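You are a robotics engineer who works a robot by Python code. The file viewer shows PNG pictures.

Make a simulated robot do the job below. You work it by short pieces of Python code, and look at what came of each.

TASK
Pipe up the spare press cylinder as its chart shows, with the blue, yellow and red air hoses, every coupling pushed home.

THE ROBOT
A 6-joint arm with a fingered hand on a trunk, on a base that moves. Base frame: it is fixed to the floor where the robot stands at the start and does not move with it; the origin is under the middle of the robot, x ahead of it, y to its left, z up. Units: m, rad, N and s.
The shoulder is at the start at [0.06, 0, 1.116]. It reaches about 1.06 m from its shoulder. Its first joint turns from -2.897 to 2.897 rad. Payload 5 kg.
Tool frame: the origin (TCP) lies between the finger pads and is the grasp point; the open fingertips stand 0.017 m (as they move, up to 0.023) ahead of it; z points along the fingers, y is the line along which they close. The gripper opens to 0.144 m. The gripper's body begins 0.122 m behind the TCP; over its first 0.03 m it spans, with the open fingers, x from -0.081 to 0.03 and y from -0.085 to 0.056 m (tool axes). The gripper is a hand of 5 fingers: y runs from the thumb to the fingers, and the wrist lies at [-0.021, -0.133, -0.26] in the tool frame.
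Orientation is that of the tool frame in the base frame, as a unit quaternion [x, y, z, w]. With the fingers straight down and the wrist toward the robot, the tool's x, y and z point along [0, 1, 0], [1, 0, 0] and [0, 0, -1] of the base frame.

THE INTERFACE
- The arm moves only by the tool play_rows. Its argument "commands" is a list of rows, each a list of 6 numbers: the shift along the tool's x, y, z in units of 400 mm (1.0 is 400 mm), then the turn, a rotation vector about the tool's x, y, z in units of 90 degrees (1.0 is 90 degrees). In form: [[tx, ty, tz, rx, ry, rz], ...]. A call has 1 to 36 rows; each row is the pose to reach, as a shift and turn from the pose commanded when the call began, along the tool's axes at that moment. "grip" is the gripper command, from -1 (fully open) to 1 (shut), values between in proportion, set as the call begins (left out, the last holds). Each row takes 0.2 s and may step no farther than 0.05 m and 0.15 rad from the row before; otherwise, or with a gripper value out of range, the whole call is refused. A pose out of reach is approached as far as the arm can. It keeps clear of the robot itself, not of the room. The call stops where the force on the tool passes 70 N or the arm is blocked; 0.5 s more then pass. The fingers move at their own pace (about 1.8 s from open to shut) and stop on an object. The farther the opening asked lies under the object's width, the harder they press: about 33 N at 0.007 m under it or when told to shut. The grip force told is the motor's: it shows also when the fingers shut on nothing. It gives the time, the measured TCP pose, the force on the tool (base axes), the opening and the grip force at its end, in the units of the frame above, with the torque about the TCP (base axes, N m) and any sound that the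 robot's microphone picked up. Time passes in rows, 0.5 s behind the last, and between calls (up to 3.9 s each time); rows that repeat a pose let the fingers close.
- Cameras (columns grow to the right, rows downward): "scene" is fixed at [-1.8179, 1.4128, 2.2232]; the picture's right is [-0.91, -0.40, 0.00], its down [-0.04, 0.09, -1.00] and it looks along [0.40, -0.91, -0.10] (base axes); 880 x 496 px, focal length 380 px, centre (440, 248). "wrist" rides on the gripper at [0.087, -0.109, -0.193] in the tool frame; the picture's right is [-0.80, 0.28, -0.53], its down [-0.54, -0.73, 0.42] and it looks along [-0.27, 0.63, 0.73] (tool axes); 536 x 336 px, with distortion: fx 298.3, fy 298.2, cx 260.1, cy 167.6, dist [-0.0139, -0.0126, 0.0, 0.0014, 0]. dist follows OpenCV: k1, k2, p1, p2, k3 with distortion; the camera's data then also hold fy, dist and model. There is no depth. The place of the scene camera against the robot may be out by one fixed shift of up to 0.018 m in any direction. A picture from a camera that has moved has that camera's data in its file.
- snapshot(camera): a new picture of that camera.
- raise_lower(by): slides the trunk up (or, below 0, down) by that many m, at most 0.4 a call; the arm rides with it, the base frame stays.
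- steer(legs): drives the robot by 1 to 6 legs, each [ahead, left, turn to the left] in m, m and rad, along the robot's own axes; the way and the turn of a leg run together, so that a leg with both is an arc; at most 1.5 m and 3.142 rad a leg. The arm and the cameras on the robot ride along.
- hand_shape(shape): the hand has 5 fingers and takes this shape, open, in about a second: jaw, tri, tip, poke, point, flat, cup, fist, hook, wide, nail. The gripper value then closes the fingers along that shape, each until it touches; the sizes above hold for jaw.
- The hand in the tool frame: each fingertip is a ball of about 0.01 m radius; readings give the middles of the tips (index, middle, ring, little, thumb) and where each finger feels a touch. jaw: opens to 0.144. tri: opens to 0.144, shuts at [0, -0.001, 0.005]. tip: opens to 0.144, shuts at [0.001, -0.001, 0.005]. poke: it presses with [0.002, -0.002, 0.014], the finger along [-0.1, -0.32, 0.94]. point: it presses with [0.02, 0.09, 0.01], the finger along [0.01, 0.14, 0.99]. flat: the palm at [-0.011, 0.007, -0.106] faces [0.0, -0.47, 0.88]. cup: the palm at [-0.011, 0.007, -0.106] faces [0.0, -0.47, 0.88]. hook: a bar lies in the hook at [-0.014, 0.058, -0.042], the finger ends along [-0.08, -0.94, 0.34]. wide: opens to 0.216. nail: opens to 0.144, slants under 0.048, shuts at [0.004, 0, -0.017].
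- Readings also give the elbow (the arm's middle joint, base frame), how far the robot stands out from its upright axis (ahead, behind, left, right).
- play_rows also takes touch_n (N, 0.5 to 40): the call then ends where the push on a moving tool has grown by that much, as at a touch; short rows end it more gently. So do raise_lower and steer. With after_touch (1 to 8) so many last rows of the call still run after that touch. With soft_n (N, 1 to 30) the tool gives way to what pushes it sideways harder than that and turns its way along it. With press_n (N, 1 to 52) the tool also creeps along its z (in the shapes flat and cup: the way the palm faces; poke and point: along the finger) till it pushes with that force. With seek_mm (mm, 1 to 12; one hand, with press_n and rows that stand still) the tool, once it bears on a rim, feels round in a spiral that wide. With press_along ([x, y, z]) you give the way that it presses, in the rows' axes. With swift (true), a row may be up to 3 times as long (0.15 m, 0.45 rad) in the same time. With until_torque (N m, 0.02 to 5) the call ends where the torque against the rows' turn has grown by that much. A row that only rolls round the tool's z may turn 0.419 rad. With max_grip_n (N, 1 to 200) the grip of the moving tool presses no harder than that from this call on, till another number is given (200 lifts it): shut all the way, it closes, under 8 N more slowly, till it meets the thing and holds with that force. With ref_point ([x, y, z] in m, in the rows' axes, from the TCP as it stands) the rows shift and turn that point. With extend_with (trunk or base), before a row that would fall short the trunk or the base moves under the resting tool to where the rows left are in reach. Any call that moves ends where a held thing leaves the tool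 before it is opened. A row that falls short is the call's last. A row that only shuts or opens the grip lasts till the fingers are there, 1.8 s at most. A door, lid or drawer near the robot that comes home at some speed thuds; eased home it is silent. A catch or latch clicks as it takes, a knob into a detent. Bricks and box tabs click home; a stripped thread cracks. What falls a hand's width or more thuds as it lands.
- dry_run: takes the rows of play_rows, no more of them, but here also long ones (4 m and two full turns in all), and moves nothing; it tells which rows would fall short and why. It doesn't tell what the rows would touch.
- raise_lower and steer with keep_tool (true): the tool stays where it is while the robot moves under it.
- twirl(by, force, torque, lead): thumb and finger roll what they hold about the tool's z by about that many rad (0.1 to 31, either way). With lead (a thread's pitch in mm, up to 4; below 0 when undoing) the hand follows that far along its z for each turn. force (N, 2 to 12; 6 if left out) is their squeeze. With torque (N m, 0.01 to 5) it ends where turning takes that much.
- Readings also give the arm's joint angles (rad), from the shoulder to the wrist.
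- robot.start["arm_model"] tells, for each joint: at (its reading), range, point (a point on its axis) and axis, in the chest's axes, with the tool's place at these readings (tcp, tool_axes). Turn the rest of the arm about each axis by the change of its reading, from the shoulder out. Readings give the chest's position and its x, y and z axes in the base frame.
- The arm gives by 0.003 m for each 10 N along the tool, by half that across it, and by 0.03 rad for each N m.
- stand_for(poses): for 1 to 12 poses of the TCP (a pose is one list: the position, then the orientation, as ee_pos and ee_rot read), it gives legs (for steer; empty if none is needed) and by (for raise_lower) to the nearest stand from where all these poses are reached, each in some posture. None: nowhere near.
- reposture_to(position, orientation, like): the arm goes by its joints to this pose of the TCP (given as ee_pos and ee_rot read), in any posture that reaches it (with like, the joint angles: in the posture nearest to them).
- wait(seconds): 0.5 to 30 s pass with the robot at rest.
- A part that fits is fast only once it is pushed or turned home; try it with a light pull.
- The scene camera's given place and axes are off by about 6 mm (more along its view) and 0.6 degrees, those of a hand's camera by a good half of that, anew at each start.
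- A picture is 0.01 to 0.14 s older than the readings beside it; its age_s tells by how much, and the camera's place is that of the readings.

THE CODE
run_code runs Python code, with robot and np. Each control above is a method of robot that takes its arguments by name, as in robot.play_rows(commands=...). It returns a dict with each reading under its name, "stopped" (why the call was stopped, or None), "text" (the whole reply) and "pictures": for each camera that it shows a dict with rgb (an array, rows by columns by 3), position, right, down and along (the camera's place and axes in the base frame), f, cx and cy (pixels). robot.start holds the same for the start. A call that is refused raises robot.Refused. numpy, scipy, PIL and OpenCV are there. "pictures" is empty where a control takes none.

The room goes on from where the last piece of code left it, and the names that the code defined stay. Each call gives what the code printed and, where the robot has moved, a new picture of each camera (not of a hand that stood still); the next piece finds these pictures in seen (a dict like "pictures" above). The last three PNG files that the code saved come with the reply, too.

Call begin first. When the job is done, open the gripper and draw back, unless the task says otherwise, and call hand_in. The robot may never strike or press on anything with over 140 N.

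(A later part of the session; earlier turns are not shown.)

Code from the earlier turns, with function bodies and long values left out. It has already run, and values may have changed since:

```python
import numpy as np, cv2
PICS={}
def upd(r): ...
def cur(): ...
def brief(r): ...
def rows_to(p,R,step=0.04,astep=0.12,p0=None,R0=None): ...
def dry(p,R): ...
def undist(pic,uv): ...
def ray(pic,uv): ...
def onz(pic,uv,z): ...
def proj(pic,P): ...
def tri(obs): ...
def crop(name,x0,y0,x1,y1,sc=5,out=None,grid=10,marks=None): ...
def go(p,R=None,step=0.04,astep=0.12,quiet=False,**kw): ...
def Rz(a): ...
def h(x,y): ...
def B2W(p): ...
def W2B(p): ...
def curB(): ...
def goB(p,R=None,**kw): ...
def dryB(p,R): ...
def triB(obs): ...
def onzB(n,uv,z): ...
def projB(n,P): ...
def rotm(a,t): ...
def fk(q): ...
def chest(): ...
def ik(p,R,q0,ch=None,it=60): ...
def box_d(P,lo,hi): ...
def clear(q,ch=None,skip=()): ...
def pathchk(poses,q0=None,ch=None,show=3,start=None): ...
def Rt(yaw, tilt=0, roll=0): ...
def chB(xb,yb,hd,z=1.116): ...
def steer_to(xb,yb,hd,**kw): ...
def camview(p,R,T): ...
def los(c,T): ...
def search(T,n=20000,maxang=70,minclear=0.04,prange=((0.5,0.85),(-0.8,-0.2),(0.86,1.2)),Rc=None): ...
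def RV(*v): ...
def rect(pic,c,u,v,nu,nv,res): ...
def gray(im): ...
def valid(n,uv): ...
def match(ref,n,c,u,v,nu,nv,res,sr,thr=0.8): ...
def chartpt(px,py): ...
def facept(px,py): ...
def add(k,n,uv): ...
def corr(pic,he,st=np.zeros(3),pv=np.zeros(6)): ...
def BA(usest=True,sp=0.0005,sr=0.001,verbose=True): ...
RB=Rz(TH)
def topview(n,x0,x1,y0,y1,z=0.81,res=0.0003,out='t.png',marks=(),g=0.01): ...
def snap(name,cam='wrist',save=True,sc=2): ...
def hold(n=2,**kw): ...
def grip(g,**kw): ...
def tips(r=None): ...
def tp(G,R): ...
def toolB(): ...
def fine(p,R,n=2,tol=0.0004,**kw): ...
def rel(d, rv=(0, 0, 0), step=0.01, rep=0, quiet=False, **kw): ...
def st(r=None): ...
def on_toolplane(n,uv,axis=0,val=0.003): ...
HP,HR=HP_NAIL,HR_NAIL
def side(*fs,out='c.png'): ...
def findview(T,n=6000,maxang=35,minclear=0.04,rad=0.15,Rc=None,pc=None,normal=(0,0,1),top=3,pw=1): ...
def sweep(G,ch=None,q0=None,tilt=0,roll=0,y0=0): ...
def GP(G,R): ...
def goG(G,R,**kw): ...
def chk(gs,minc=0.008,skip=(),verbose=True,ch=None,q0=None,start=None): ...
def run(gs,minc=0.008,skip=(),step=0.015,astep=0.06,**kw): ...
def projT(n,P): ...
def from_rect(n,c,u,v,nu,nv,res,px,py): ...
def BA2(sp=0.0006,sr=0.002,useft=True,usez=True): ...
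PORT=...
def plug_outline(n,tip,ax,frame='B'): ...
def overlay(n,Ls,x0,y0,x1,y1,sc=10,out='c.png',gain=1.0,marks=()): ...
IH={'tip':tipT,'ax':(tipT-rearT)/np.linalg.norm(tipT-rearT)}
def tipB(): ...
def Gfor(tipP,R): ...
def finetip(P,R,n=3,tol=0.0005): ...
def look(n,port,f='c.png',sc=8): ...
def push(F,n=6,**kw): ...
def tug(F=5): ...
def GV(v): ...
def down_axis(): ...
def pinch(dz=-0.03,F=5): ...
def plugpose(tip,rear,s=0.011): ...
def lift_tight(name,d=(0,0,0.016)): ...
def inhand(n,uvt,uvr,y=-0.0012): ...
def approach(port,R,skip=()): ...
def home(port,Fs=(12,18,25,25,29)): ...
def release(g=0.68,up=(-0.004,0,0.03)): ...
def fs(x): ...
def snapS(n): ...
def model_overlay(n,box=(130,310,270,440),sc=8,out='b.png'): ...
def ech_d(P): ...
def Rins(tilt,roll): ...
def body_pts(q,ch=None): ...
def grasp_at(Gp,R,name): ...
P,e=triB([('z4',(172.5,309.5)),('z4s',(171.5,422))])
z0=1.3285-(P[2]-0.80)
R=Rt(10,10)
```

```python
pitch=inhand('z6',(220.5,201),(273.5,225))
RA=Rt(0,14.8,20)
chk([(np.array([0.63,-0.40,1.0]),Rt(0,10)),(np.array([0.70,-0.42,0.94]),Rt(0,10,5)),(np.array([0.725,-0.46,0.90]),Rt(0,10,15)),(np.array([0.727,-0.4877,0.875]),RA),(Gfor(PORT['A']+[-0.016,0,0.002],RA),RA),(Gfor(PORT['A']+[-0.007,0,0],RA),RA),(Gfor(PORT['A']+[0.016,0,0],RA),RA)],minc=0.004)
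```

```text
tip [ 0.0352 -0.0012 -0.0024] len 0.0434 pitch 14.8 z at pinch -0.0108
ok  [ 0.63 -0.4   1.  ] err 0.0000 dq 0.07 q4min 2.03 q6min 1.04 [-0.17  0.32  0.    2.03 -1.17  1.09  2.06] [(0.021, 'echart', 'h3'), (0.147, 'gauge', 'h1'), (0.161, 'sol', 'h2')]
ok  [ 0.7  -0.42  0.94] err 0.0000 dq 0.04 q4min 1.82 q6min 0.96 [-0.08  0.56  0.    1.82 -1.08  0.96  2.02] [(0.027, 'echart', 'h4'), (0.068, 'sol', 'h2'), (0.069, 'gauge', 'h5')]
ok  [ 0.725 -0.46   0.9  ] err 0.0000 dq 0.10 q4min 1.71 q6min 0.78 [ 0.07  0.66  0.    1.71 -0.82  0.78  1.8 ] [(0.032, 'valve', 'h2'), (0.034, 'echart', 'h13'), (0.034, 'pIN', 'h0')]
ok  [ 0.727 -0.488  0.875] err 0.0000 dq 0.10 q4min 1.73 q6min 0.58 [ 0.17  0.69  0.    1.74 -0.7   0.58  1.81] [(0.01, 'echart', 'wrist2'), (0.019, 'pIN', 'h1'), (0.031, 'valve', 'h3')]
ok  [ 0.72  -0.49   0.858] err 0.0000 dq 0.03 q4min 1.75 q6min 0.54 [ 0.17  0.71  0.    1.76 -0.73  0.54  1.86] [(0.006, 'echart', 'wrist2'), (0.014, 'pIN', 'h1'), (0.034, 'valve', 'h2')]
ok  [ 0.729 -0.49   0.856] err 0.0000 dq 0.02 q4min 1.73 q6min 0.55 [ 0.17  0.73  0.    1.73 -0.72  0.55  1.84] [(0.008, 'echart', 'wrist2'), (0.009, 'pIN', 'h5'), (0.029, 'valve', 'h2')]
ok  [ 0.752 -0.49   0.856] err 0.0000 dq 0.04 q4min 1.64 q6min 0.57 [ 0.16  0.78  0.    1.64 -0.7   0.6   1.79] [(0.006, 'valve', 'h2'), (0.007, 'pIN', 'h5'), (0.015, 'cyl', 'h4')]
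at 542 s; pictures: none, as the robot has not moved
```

```python
q0=np.array([0.17,0.71,0,1.76,-0.73,0.54,1.86])
for tilt in (12,14.8):
  for roll in (12,15,17,20,23):
    R=Rt(0,tilt,roll);out=[]
    for dx in (-0.012,-0.006,0.016):
        G=Gfor(PORT['A']+[dx,0,0],R);q,e=ik(B2W(tp(G,R)),RB*R,q0);out.append([(d,k,n) for d,k,n in clear(q)[:2]])
    print(tilt,roll,out)
print(HP.round(3),HR)
```

```text
12 12 [[(0.009, 'pIN', 'h5'), (0.032, 'valve', 'h3')], [(0.006, 'pIN', 'h5'), (0.027, 'valve', 'h3')], [(0.004, 'pIN', 'h5'), (0.005, 'valve', 'h2')]]
12 15 [[(0.01, 'pIN', 'h5'), (0.026, 'echart', 'wrist2')], [(0.007, 'pIN', 'h5'), (0.027, 'valve', 'h3')], [(0.005, 'valve', 'h2'), (0.006, 'pIN', 'h5')]]
12 17 [[(0.011, 'pIN', 'h1'), (0.02, 'echart', 'wrist2')], [(0.008, 'pIN', 'h5'), (0.024, 'echart', 'wrist2')], [(0.005, 'valve', 'h2'), (0.007, 'pIN', 'h5')]]
12 20 [[(0.012, 'pIN', 'h1'), (0.013, 'echart', 'wrist2')], [(0.01, 'pIN', 'h1'), (0.017, 'echart', 'wrist2')], [(0.005, 'valve', 'h2'), (0.009, 'pIN', 'h5')]]
12 23 [[(0.005, 'echart', 'wrist2'), (0.013, 'pIN', 'h1')], [(0.009, 'echart', 'wrist2'), (0.011, 'pIN', 'h1')], [(0.005, 'valve', 'h2'), (0.009, 'cyl', 'h4')]]
14.8 12 [[(0.008, 'pIN', 'h5'), (0.033, 'echart', 'wrist2')], [(0.004, 'pIN', 'h5'), (0.028, 'valve', 'h2')], [(0.003, 'pIN', 'h5'), (0.006, 'valve', 'h2')]]
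14.8 15 [[(0.009, 'pIN', 'h5'), (0.024, 'echart', 'wrist2')], [(0.006, 'pIN', 'h5'), (0.027, 'echart', 'wrist2')], [(0.004, 'pIN', 'h5'), (0.006, 'valve', 'h2')]]
14.8 17 [[(0.01, 'pIN', 'h5'), (0.018, 'echart', 'wrist2')], [(0.007, 'pIN', 'h5'), (0.021, 'echart', 'wrist2')], [(0.005, 'pIN', 'h5'), (0.006, 'valve', 'h2')]]
14.8 20 [[(0.008, 'echart', 'wrist2'), (0.011, 'pIN', 'h1')], [(0.009, 'pIN', 'h5'), (0.011, 'echart', 'wrist2')], [(0.006, 'valve', 'h2'), (0.007, 'pIN', 'h5')]]
14.8 23 [[(-0.002, 'echart', 'wrist2'), (0.012, 'pIN', 'h1')], [(0.002, 'echart', 'wrist2'), (0.01, 'pIN', 'h1')], [(0.006, 'valve', 'h2'), (0.009, 'pIN', 'h5')]]
[[ 0.004  0.017 -0.016]
 [ 0.003 -0.018 -0.018]
 [ 0.008  0.043 -0.024]
 [ 0.012  0.064 -0.045]
 [ 0.019  0.06  -0.09 ]
 [ 0.003 -0.035 -0.027]
 [ 0.003 -0.051 -0.037]
 [ 0.    -0.06  -0.085]
 [-0.014  0.035 -0.052]
 [-0.037  0.033 -0.06 ]
 [-0.06   0.028 -0.07 ]
 [-0.06   0.    -0.11 ]
 [-0.02   0.    -0.11 ]
 [-0.045 -0.04  -0.145]
 [-0.005 -0.04  -0.145]
 [-0.024 -0.07  -0.177]
 [ 0.087 -0.109 -0.193]
 [ 0.091 -0.118 -0.204]
 [ 0.04  -0.115 -0.21 ]] [0.0095 0.0115 0.0105 0.012  0.014  0.012  0.014  0.028  0.015  0.015
 0.015  0.025  0.035  0.035  0.038  0.04   0.022  0.02   0.015 ]
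at 542 s; pictures: none, as the robot has not moved
```

```python
RA=Rt(0,14.8,18)
r=run([(np.array([0.63,-0.395,1.0]),Rt(0,10)),(np.array([0.70,-0.42,0.94]),Rt(0,10,5)),(np.array([0.725,-0.46,0.90]),Rt(0,10,14)),(np.array([0.727,-0.4877,0.875]),RA)],step=0.01,touch_n=5)
snap('z7'); snapS('z7s'); crop('z7s',120,340,240,460,8,out='b.png')
overlay('z7',plug_outline('z7',IH['tip'],IH['ax'],'T'),205,180,295,250,10,out='a.png',gain=1.6)
```

```text
ok  [ 0.63  -0.395  1.   ] err 0.0000 dq 0.06 q4min 2.03 q6min 1.04 [-0.18  0.32  0.    2.03 -1.16  1.1   2.06] [(0.024, 'echart', 'h3'), (0.147, 'gauge', 'h1'), (0.162, 'sol', 'h2')]
ok  [ 0.7  -0.42  0.94] err 0.0000 dq 0.04 q4min 1.82 q6min 0.96 [-0.08  0.56  0.    1.82 -1.08  0.96  2.02] [(0.031, 'echart', 'h4'), (0.068, 'sol', 'h2'), (0.069, 'gauge', 'h5')]
ok  [ 0.725 -0.46   0.9  ] err 0.0000 dq 0.08 q4min 1.71 q6min 0.79 [ 0.07  0.66  0.    1.71 -0.85  0.79  1.83] [(0.032, 'valve', 'h2'), (0.035, 'echart', 'h13'), (0.035, 'pIN', 'h0')]
ok  [ 0.727 -0.488  0.875] err 0.0000 dq 0.10 q4min 1.73 q6min 0.59 [ 0.15  0.69  0.    1.75 -0.78  0.59  1.88] [(0.015, 'echart', 'wrist2'), (0.018, 'pIN', 'h1'), (0.031, 'valve', 'h3')]
t 546.8 stop: None | G [ 0.6313 -0.396   1.0029] F [ 0.1 -0.3  0.4] T [ 0.   -0.01 -0.01] gap 0.0045 gf 30.2
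    touch : [[0.0057, 0.0047, -0.0143], None, None, None, [0.0045, -0.0074, -0.0142]]
t 551.1 stop: None | G [ 0.6984 -0.4206  0.9382] F [-0.3  1.3 -0.1] T [-0.03  0.04  0.02] gap 0.0045 gf 30.2
    touch : [[0.0046, 0.0048, -0.0132], None, None, None, [0.0051, -0.0074, -0.014]]
t 554.0 stop: None | G [ 0.7236 -0.4589  0.8987] F [ 0.4 -0.7 -0.7] T [-0.02  0.03 -0.01] gap 0.0047 gf 29.9
    touch : [[0.0041, 0.0051, -0.0141], None, None, None, [0.0045, -0.0074, -0.0147]]
t 555.8 stop: None | G [ 0.7286 -0.4894  0.8768] F [0.2 0.4 0.1] T [-0.02 -0.02  0.02] gap 0.0047 gf 30.6
    touch : [[0.0048, 0.0052, -0.0133], None, None, None, [0.0053, -0.0076, -0.014]]
at 556 s; pictures: scene, wrist, z7.png, b.png, a.png
```

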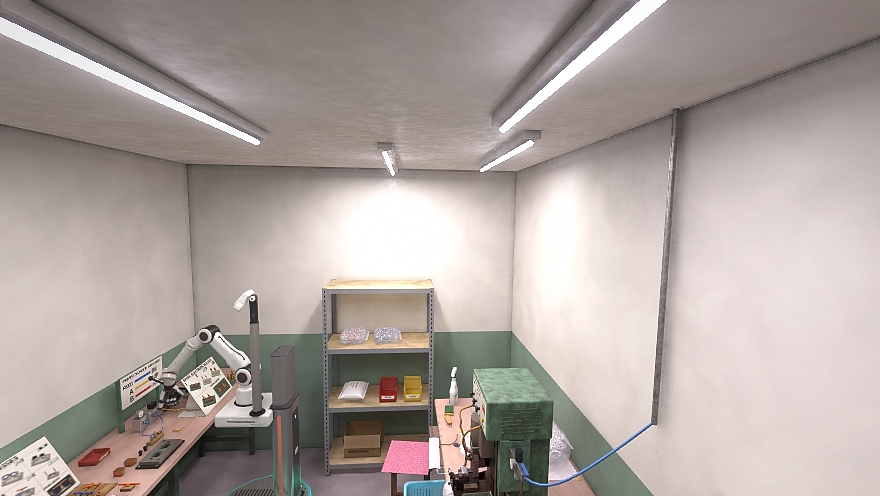

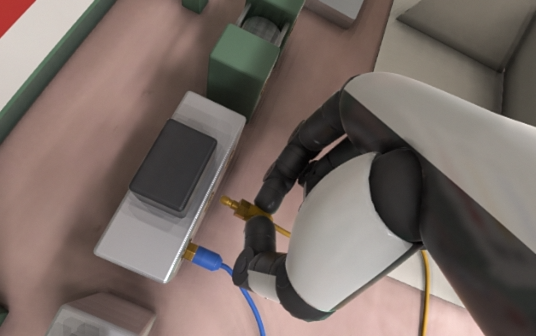

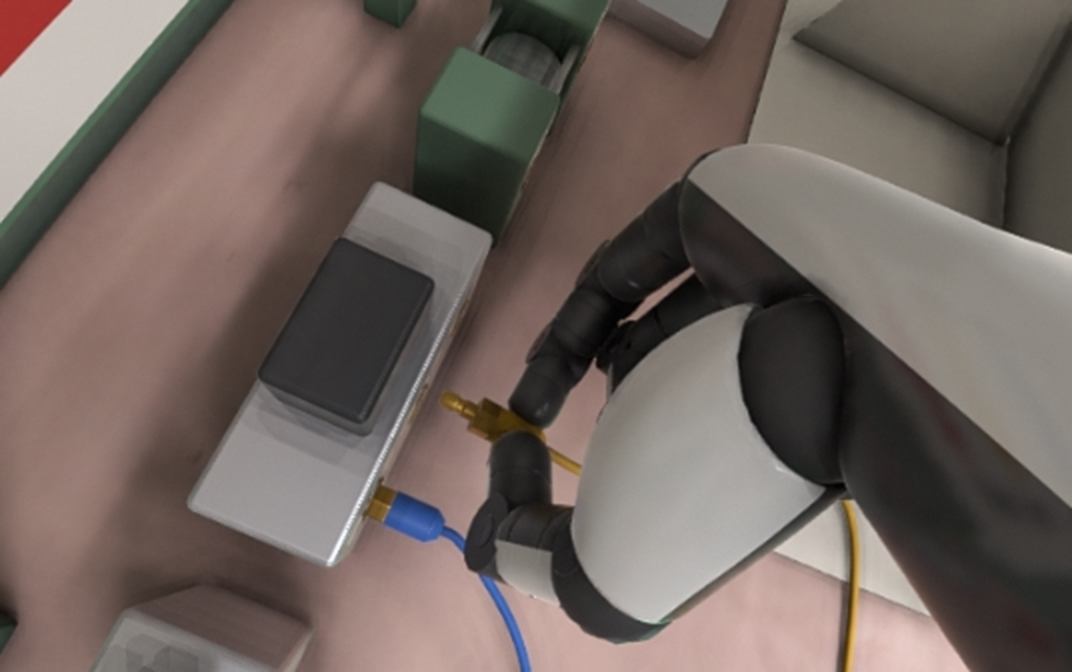

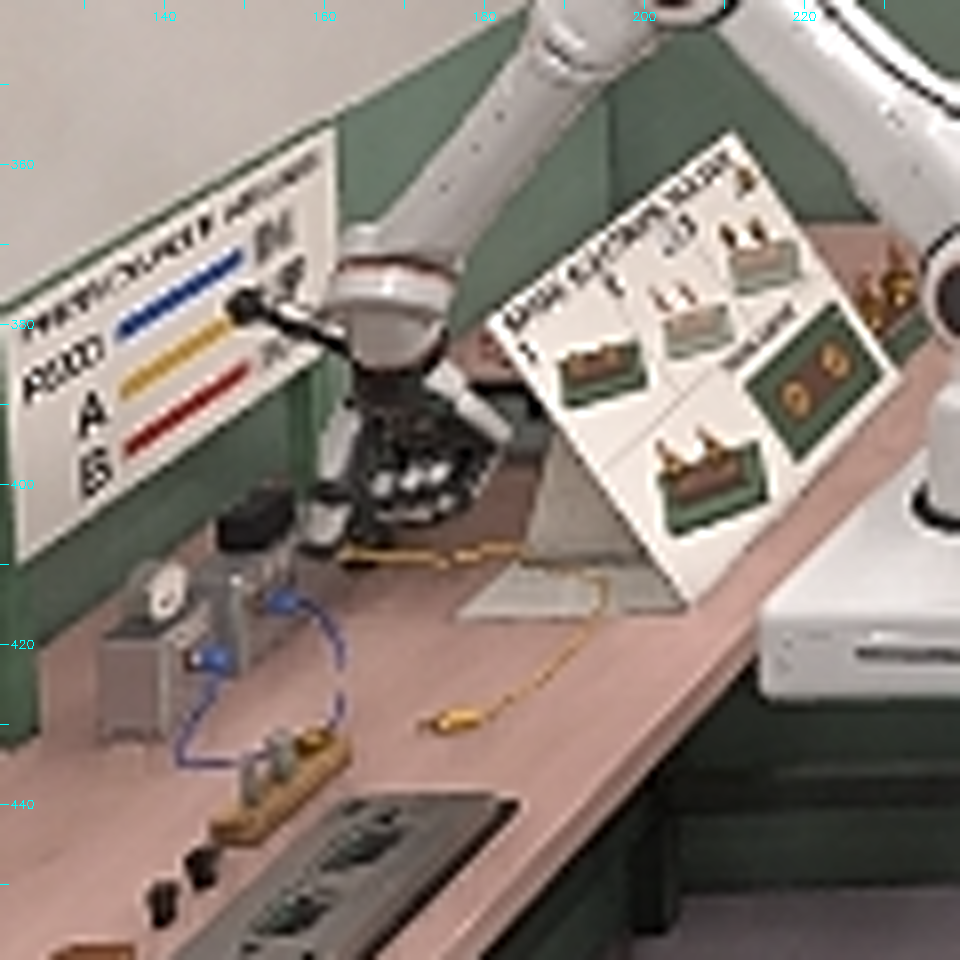

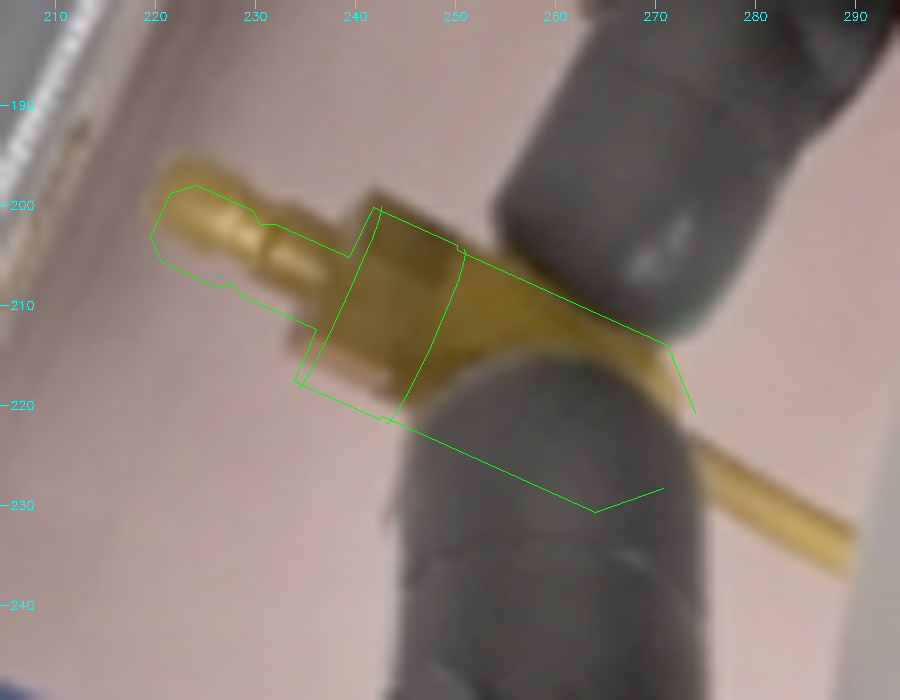

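```python
for n in ['z0','z1','z3','z4','z5','z6','z7']:
    t=np.array(PICS[n]['tips']);print(n,t[0],t[4])
pitch=inhand('z7',(220.3,198.2),(272.5,222.5),y=-0.0007)
overlay('z7',plug_outline('z7',IH['tip'],IH['ax'],'T'),205,180,295,250,10,out='a.png',gain=1.6)
overlay('z7',plug_outline('z7',PORT['IN']+[0.0146,0,0],[1,0,0]),170,160,260,280,8,out='b.png',gain=1.4,marks=projB('z7',[PORT['A'],PORT['IN'],PORT['B']]))
```

```text
z0 [ 0.0057  0.011  -0.0159] [ 0.0035 -0.0149 -0.0172]
z1 [ 0.0057  0.011  -0.0159] [ 0.0039 -0.0144 -0.0187]
z3 [ 0.0051  0.0117 -0.0158] [ 0.0044 -0.0158 -0.018 ]
z4 [ 0.0051  0.0117 -0.0158] [ 0.0029 -0.0145 -0.0178]
z5 [ 0.0051  0.0117 -0.0158] [ 0.0036 -0.0148 -0.0182]
z6 [ 0.0051  0.0117 -0.0158] [ 0.0036 -0.0148 -0.0182]
z7 [ 0.0063  0.0112 -0.0162] [ 0.0055 -0.0141 -0.0175]
tip [ 0.0368 -0.0007 -0.0048] len 0.0427 pitch 13.7 z at pinch -0.0129
at 556 s; pictures: a.png, b.png
```

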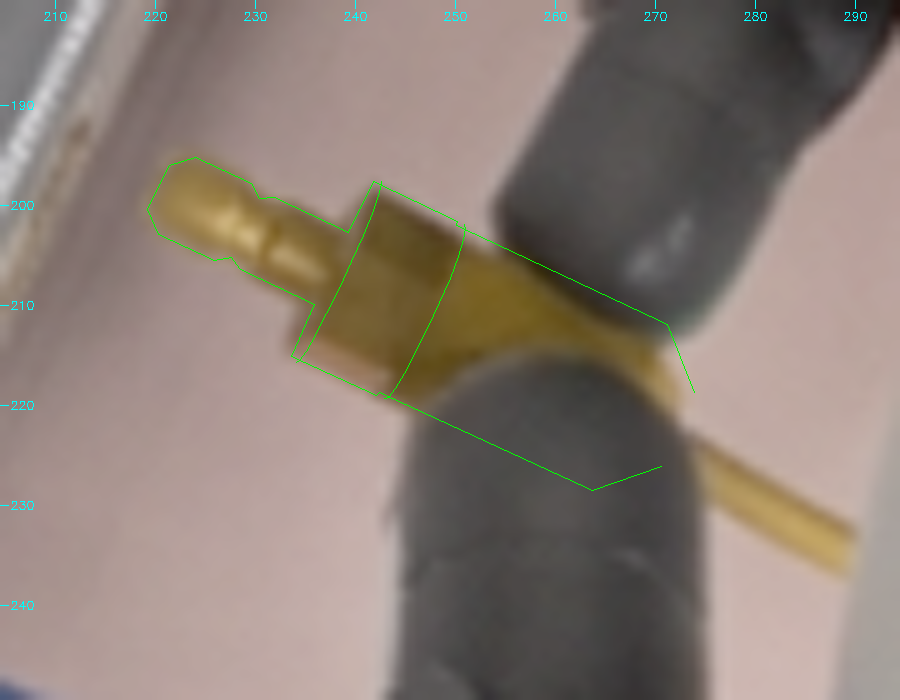

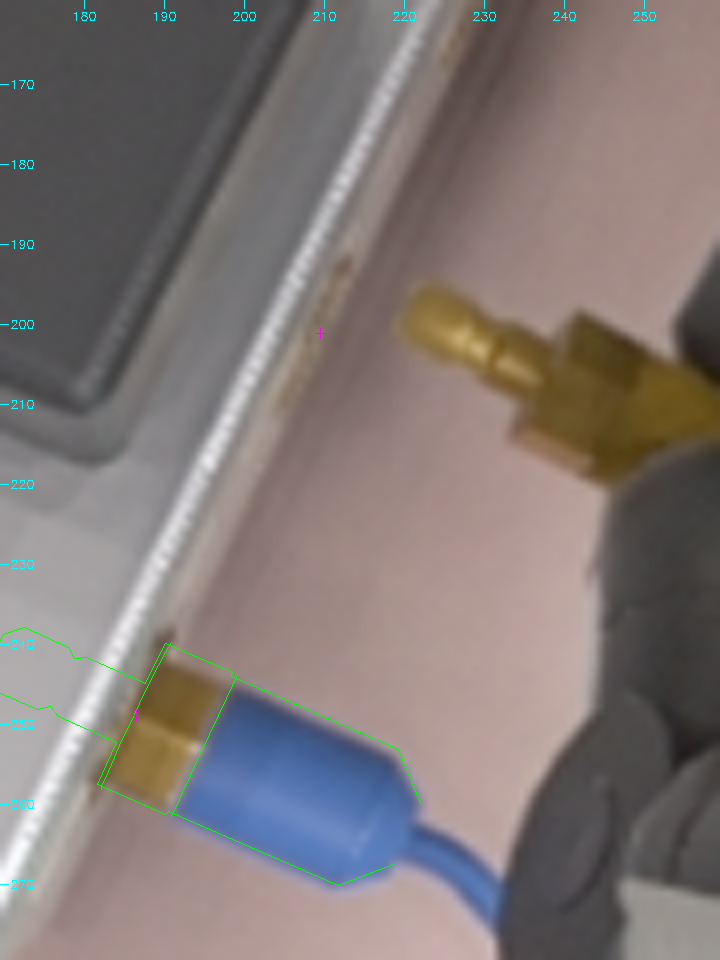

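```python
IH['tip']=on_toolplane('z7',(220.3,198.2),1,0.0);IH['ax']=np.array([np.cos(np.radians(14.8)),0.03,np.sin(np.radians(14.8))]);IH['ax']/=np.linalg.norm(IH['ax']);print(IH)
RA=Rt(1,14.8,18)
approach('A',RA)
look('z8','A','a.png')
r=rel((0.016,0,0),step=0.0015,touch_n=2.5)
look('z9','A','b.png');side('a.png','b.png')
```

```text
{'tip': array([ 0.0366,  0.    , -0.0037]), 'ax': array([0.9664, 0.03  , 0.2553])}
ok  [ 0.719 -0.489  0.857] err 0.0000 dq 0.04 q4min 1.77 q6min 0.54 [ 0.16  0.7   0.    1.78 -0.82  0.54  1.94] [(0.011, 'echart', 'wrist2'), (0.013, 'pIN', 'h1'), (0.034, 'valve', 'h2')]
ok  [ 0.728 -0.489  0.855] err 0.0000 dq 0.02 q4min 1.75 q6min 0.54 [ 0.15  0.72  0.    1.75 -0.81  0.55  1.92] [(0.008, 'pIN', 'h5'), (0.014, 'echart', 'wrist2'), (0.029, 'valve', 'h2')]
t 557.0 stop: None | G [ 0.7205 -0.4885  0.8556] F [-0.1 -0.4 -0.7] T [-0.01  0.02 -0.02] gap 0.0047 gf 30.3
    touch : [[0.0049, 0.0052, -0.0143], None, None, None, [0.0054, -0.0074, -0.0141]]
t 557.7 stop: None | G [ 0.7278 -0.4892  0.8552] F [-0.7  0.2  0.7] T [-0.02  0.   -0.03] gap 0.0047 gf 29.7
    touch : [[0.0049, 0.0043, -0.0138], None, None, None, [0.005, -0.0069, -0.0144]]
tip [ 0.7649 -0.488   0.8499] err mm [ 0.3 -0.3 -0.1] axis [ 1.    -0.009 -0.005]
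tip-port mm [-5.7 -0.3 -0.1]
t 560.8 stop: stopped in row 6: the force on the tool changed by as much as was asked; the commanded pose now lies on the row's line, as far along as the tool got | G [ 0.7364 -0.4881  0.8571] F [-0.8 -0.2 -0.6] T [-0.03 -0.01  0.  ] gap 0.0047 gf 29.4
    touch : [[0.0043, 0.0053, -0.0136], None, None, None, [0.0054, -0.0071, -0.0138]]
    stopped in row 6 : the force on the tool changed by as much as was asked; the commanded pose now lies on the row's line, as far along as the tool got
tip-port mm [ 0.1 -0.4  1.3]
at 561 s; pictures: scene, wrist, c.png
```

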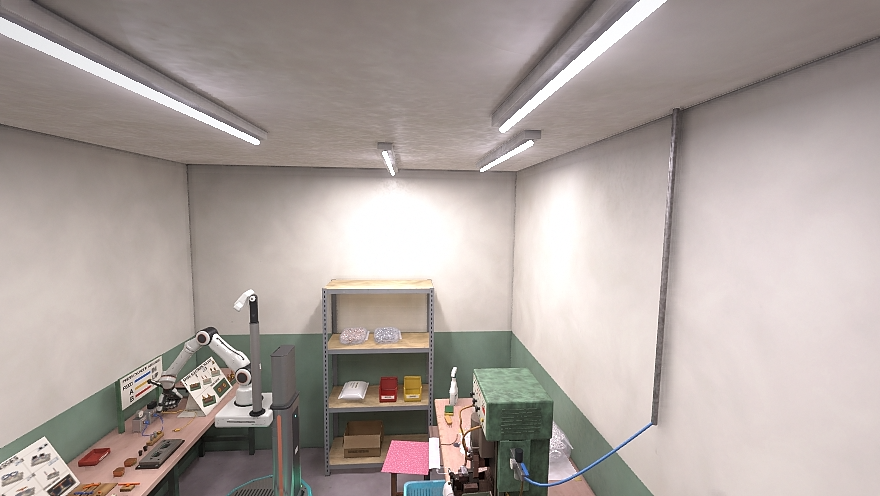

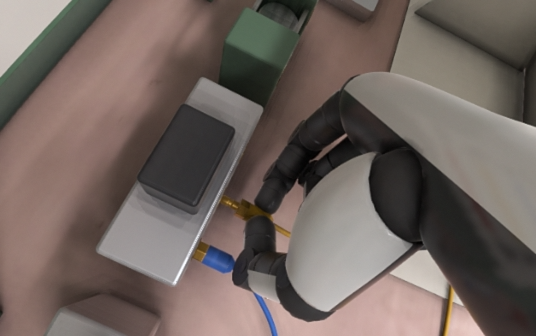

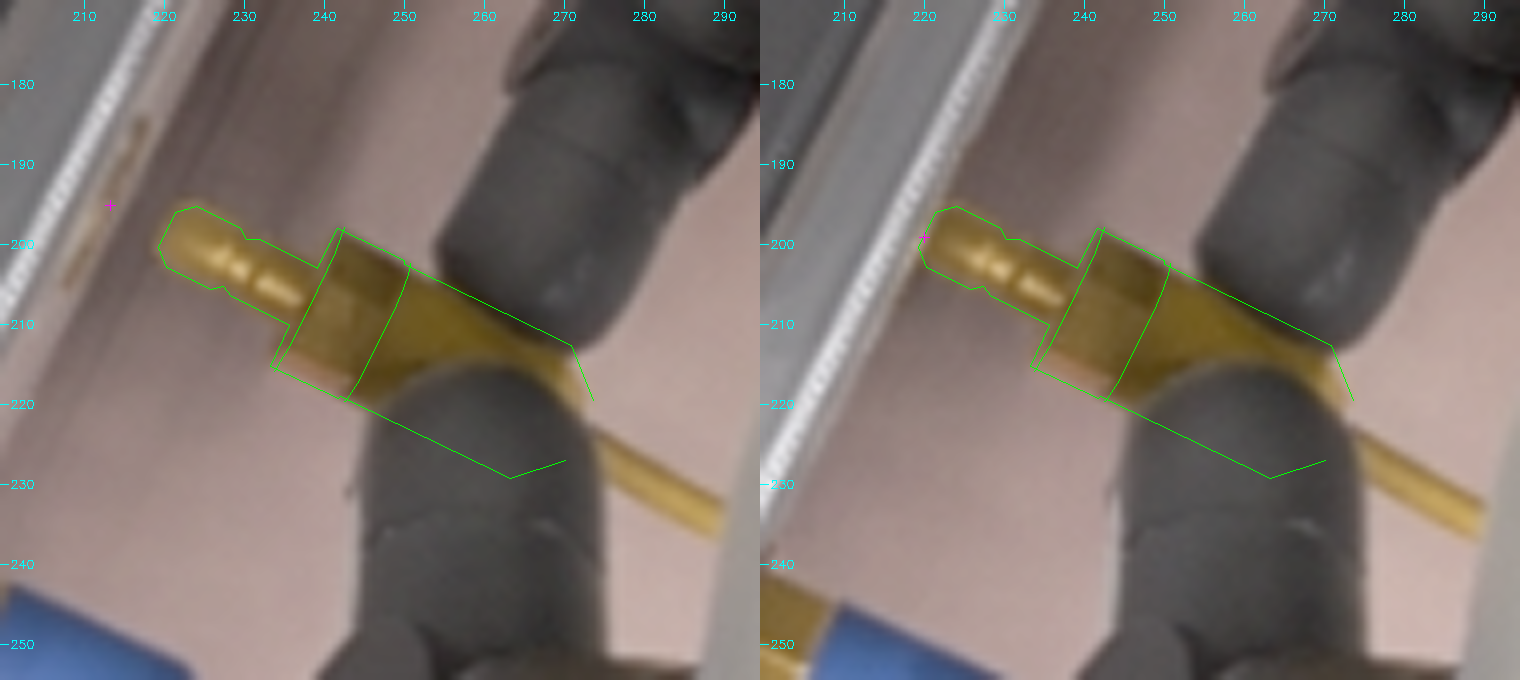

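```python
finetip(PORT['A']+[-0.0008,0,0],RA,n=2)
r=push(6,8)
look('z10','A','c.png')
```

```text
tip [ 0.7703 -0.488   0.8489] err mm [ 0.5 -0.3 -1.1] axis [ 1.    -0.008 -0.015]
t 564.1 stop: None | G [ 0.7413 -0.4886  0.8562] F [-2.8 -1.   1.3] T [ 0.02 -0.07 -0.01] gap 0.0032 gf 30.4
    mean force : [-1.37, -1.84, -0.47]
    touch : [[0.0044, 0.0048, -0.0107], None, None, None, [0.0017, -0.0068, -0.0108]]
tip-port mm [ 7.5 -0.2  1.1]
at 564 s; pictures: scene, wrist, c.png
```

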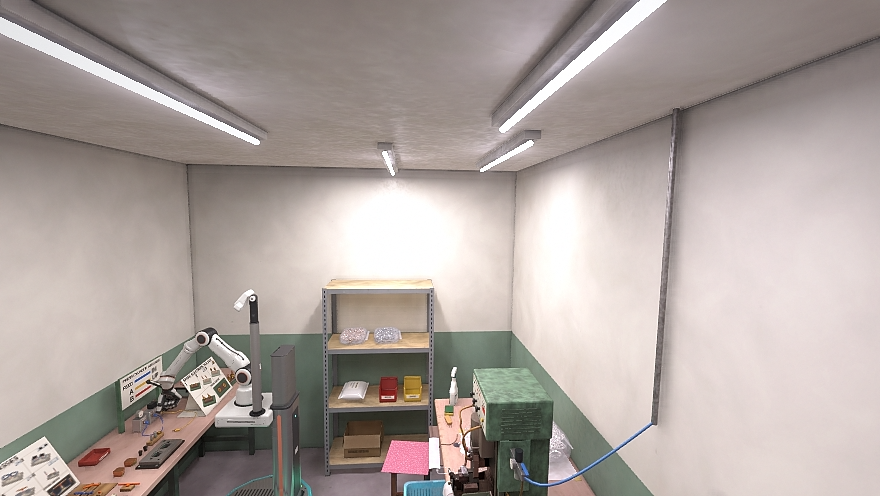

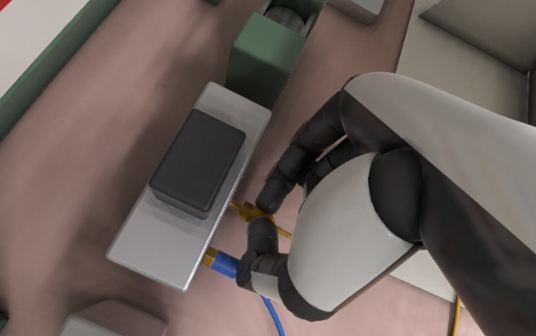

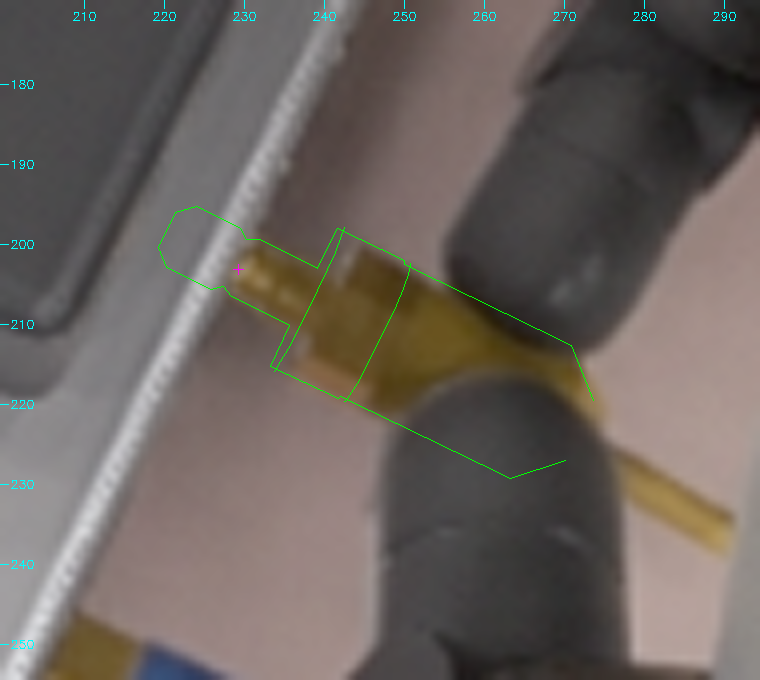

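```python
for n in ['z7','z8','z9','z10']:
    t=np.array(PICS[n]['tips']);print(n,t[0],t[4])
r=hold(3);st(r);tips()
print(r['text'])
```

```text
z7 [ 0.0063  0.0112 -0.0162] [ 0.0055 -0.0141 -0.0175]
z8 [ 0.0063  0.0112 -0.0162] [ 0.0055 -0.0141 -0.0175]
z9 [ 0.0063  0.0112 -0.0162] [ 0.0055 -0.0141 -0.0175]
z10 [ 0.0057  0.0117 -0.016 ] [ 0.0032 -0.0134 -0.0182]
t 564.8 stop: None | G [ 0.7414 -0.4885  0.8563] F [-2.7 -0.9  1.1] T [-0.01 -0.08  0.  ] gap 0.0032 gf 29.4
    mean force : [-2.31, -2.46, 0.82]
    touch : [[0.003, 0.0051, -0.0113], None, None, None, [0.0016, -0.0064, -0.0114]]
gap 0.0032 gf 29.4 index [ 0.0057  0.0117 -0.016 ] thumb [ 0.0032 -0.0134 -0.0182] mid [ 0.0044 -0.0009 -0.0171] {'touch': [[0.003, 0.0051, -0.0113], None, None, None, [0.0016, -0.0064, -0.0114]]}
time: 564.8
ee_pos: [0.8831, -0.0743, 0.8393]
ee_rot: [0.953, 0.23, 0.084, -0.179]
wrist_force: [-1.9, -2.1, 1.1]
mean force: [-2.31, -2.46, 0.82]
ft_torque: [0.03, -0.07, 0.0]
finger_gap: 0.0032
finger_force: 29.4
shape: nail
fingertips: [[0.0057, 0.0117, -0.016], [-0.0118, -0.0029, -0.0844], [-0.036, -0.0061, -0.0928], [-0.0522, -0.0079, -0.1002], [0.0032, -0.0134, -0.0182]]
touch: [[0.003, 0.0051, -0.0113], -, -, -, [0.0016, -0.0064, -0.0114]]
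joint angles: [0.147, 0.754, 0.0, 1.693, -0.799, 0.578, 1.888]
elbow: [0.502, -0.1607, 1.4033]
joints allow a turn about the tool's z of: [2.793, -0.349]
trunk travel left (down, up): [-0.582, 0.008]
robot x, y, heading: [0.1916, -0.2708, 0.458]
stands out: [0.753, 0.319, 0.319, 0.319]
chest position: [0.1939, -0.2696, 1.1728]
chest axes: [[0.8975, 0.441, -0.0012], [-0.441, 0.8975, 0.0], [0.0011, 0.0005, 1.0]]
at 565 s; pictures: scene, wrist
```

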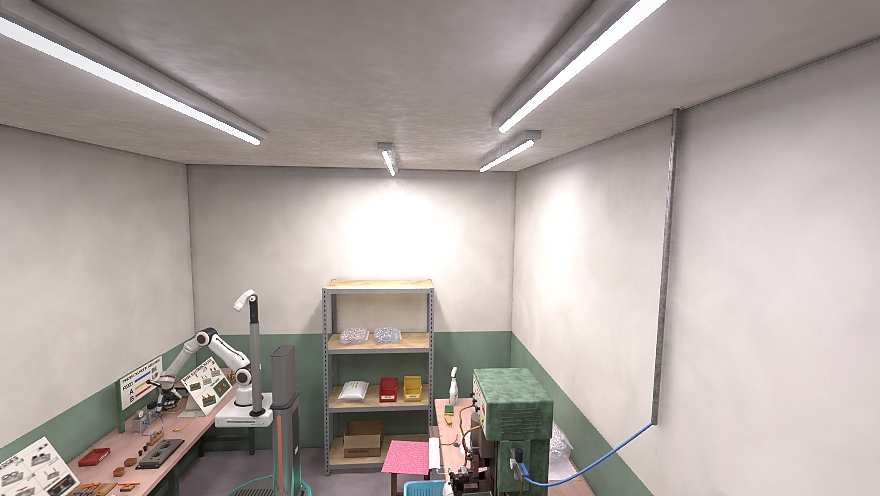

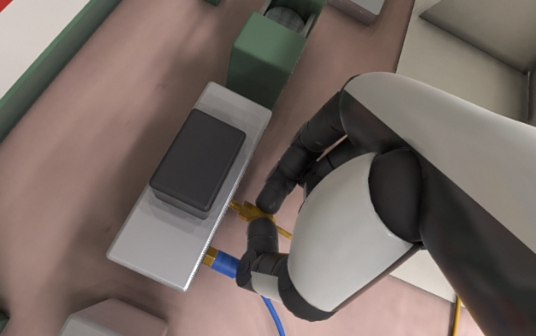

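```python
r=home('A');tips();print(r.get('heard'))
look('z11','A','c.png')
```

```text
t 566.4 stop: None | G [ 0.7468 -0.4888  0.8541] F [-11.8  -1.1   3.2] T [ 0.05 -0.13 -0.04] gap 0.0032 gf 29.2
    mean force : [-6.7, -5.0, 2.0]
    touch : [[0.0029, 0.0055, -0.0104], None, None, None, [0.0015, -0.0065, -0.0113]]
  depth mm [10.  -1.1  0.1]
t 568.2 stop: None | G [ 0.749  -0.4891  0.856 ] F [-15.6  -1.7   1.9] T [-0.01 -0.21 -0.14] gap 0.0038 gf 29.6
    mean force : [-13.08, -8.43, 3.49]
    touch : [[0.0019, 0.0051, -0.0115], None, None, None, [0.001, -0.0075, -0.0121]]
  depth mm [14.3 -2.1  0.4]
t 569.9 stop: None | G [ 0.7527 -0.4906  0.8542] F [-24.2  -1.5   6.6] T [-0.   -0.32 -0.17] gap 0.0039 gf 30.0
    mean force : [-18.26, -11.98, 5.26]
    touch : [[0.0024, 0.0049, -0.0106], None, None, None, [-0.0003, -0.0076, -0.0117]]
  depth mm [15.2 -2.1 -0.3]
t 571.4 stop: None | G [ 0.7533 -0.4904  0.8546] F [-23.4  -2.6   5.7] T [ 0.03 -0.28 -0.24] gap 0.0039 gf 29.5
    mean force : [-20.56, -12.83, 6.14]
    touch : [[0.002, 0.0047, -0.0107], None, None, None, [-0.0004, -0.0056, -0.0119]]
  depth mm [17.9 -3.6 -0.4]
t 573.0 stop: None | G [ 0.7562 -0.4902  0.854 ] F [-26.2  -2.3   7.6] T [ 0.03 -0.33 -0.24] gap 0.0044 gf 29.8
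    mean force : [-22.31, -14.01, 6.82]
    touch : [[0.0014, 0.0048, -0.0108], None, None, None, [-0.0017, -0.006, -0.0132]]
  depth mm [20.9 -2.  -0.1]
gap 0.0044 gf 29.8 index [ 0.0057  0.0117 -0.016 ] thumb [-0.001  -0.014  -0.0181] mid [ 0.0024 -0.0011 -0.0171] {'touch': [[0.0014, 0.0048, -0.0108], None, None, None, [-0.0017, -0.006, -0.0132]]}
None
tip-port mm [20.9 -2.  -0.1]
at 573 s; pictures: scene, wrist, c.png
```

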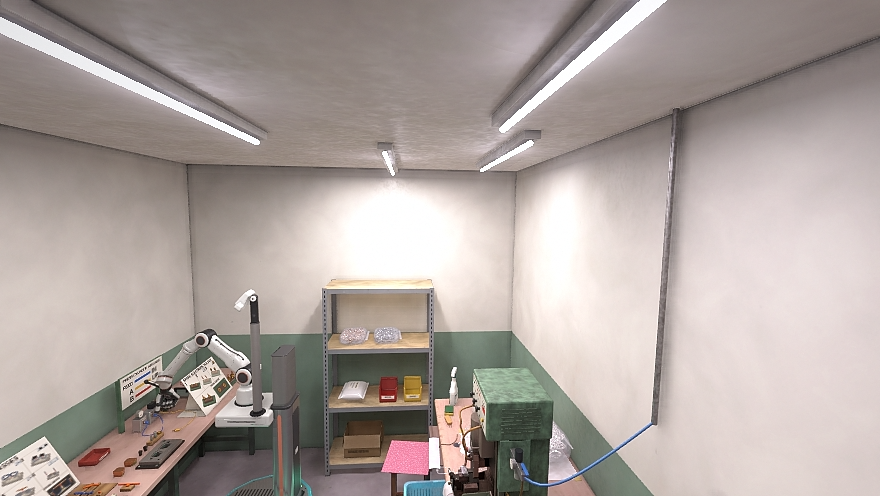

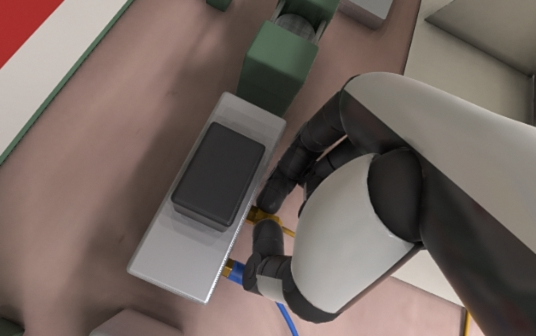

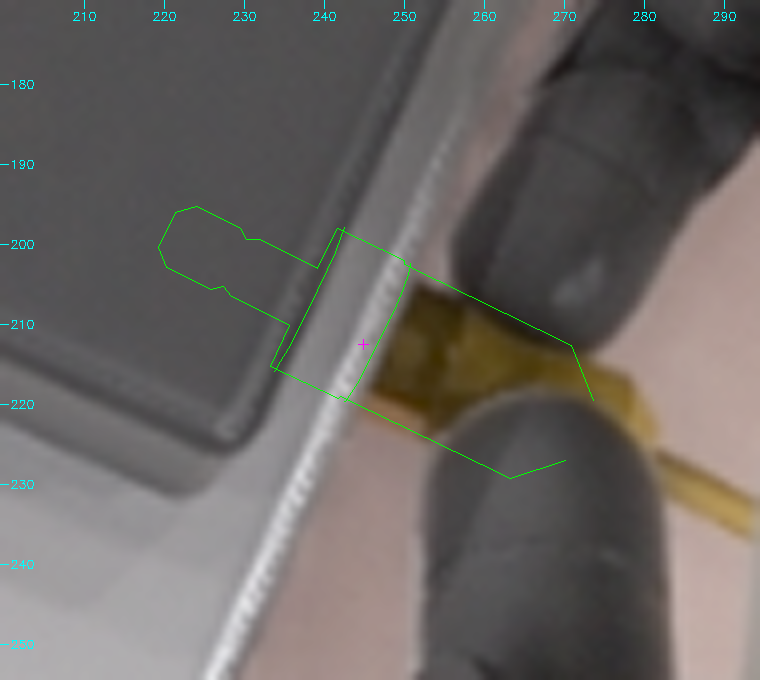

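```python
L=plug_outline('z11',PORT['IN']+[0.0146,0,0],[1,0,0])+plug_outline('z11',PORT['A']+[0.0146,0,0],[1,0,0])
overlay('z11',L,210,190,300,290,10,out='b.png',gain=1.7)
overlay('z11',[],210,190,300,290,10,out='a.png',gain=1.7);side('a.png','b.png')
```

```text
at 573 s; pictures: c.png
```

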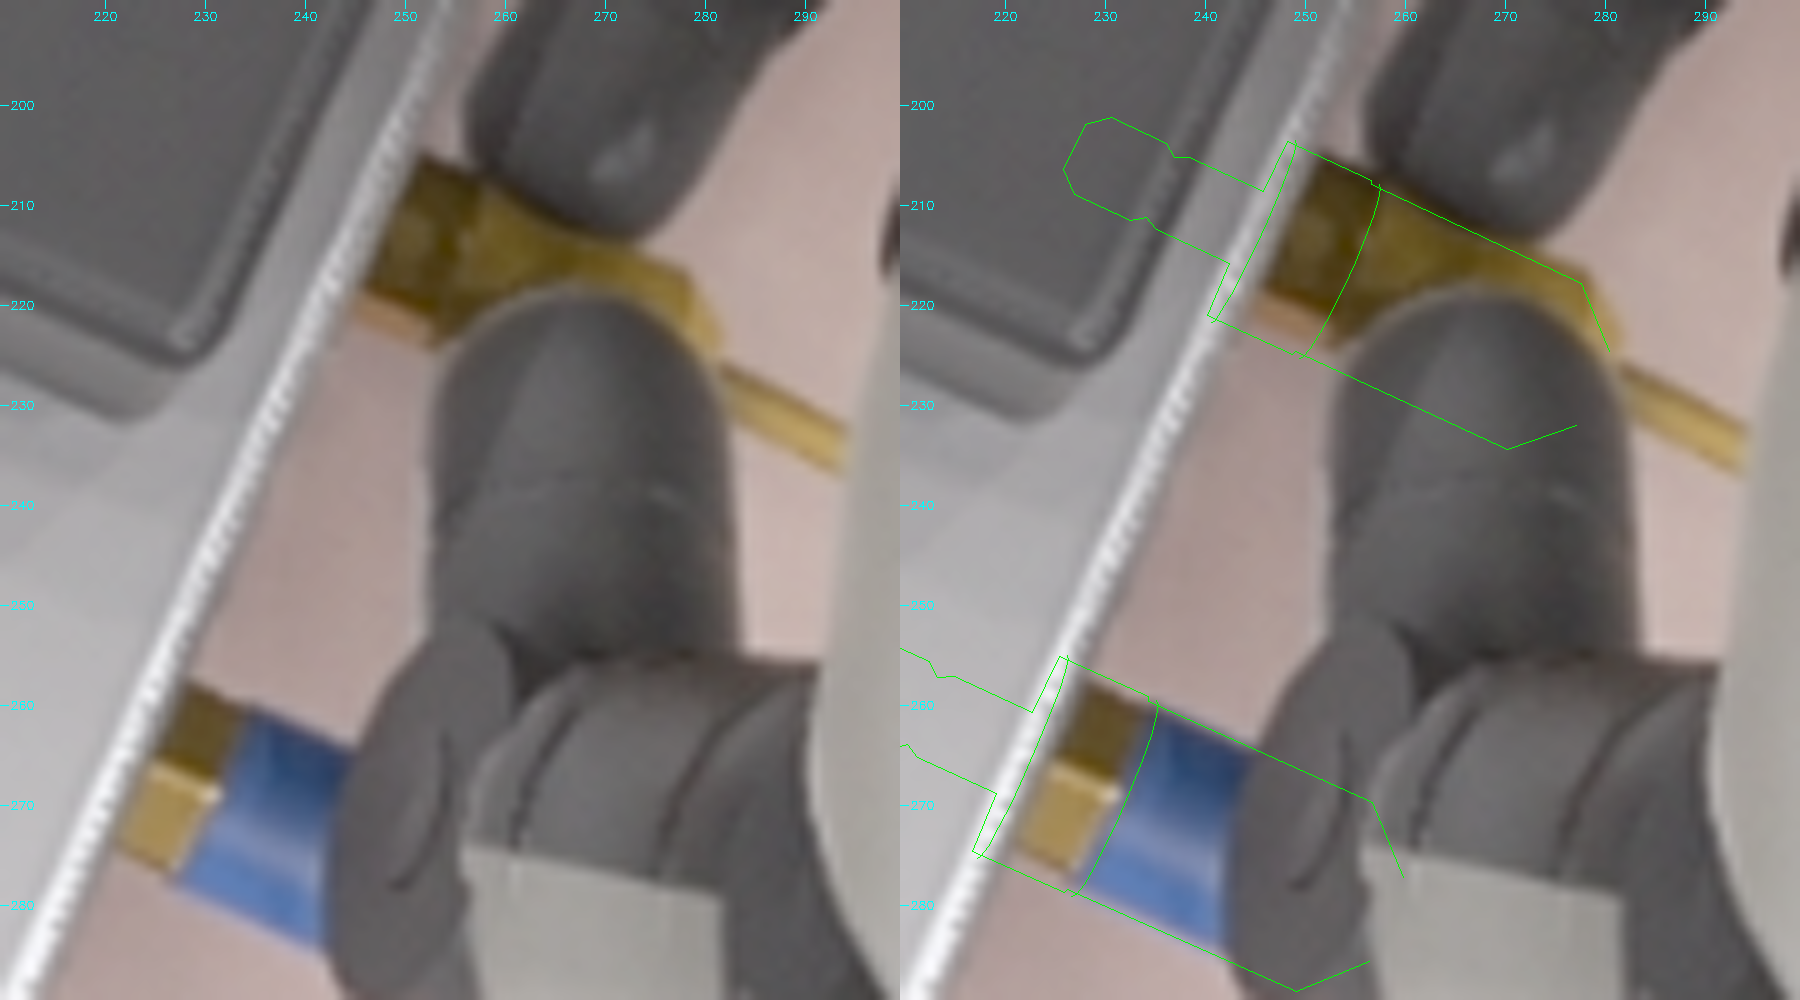

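```python
def pushrel(F,d,n=3,rep=4,**kw):
    r=rel(d,step=np.linalg.norm(d)/n+1e-9,rep=rep,press_n=F,press_along=list(curB()[1].inv().apply([1,0,0])),**kw);print('heard',r.get('heard'));return r
r=pushrel(27,(0,-0.0004,0.0016));tips()
snap('z12',save=False)
L=plug_outline('z12',PORT['IN']+[0.0146,0,0],[1,0,0])+plug_outline('z12',PORT['A']+[0.0146,0,0],[1,0,0])
overlay('z12',L,210,190,300,290,10,out='b.png',gain=1.7)
```

```text
t 574.6 stop: None | G [ 0.7571 -0.4905  0.8551] F [-26.5  -1.5   4.1] T [ 0.   -0.27 -0.23] gap 0.0042 gf 29.8
    mean force : [-22.61, -13.67, 3.51]
    touch : [[0.0019, 0.0054, -0.0117], None, None, None, [-0.0016, -0.0054, -0.0127]]
    heard : snap
heard snap
gap 0.0042 gf 29.8 index [ 0.0057  0.0117 -0.016 ] thumb [-0.002  -0.0147 -0.019 ] mid [ 0.0019 -0.0015 -0.0175] {'touch': [[0.0019, 0.0054, -0.0117], None, None, None, [-0.0016, -0.0054, -0.0127]]}
at 575 s; pictures: scene, wrist, b.png
```

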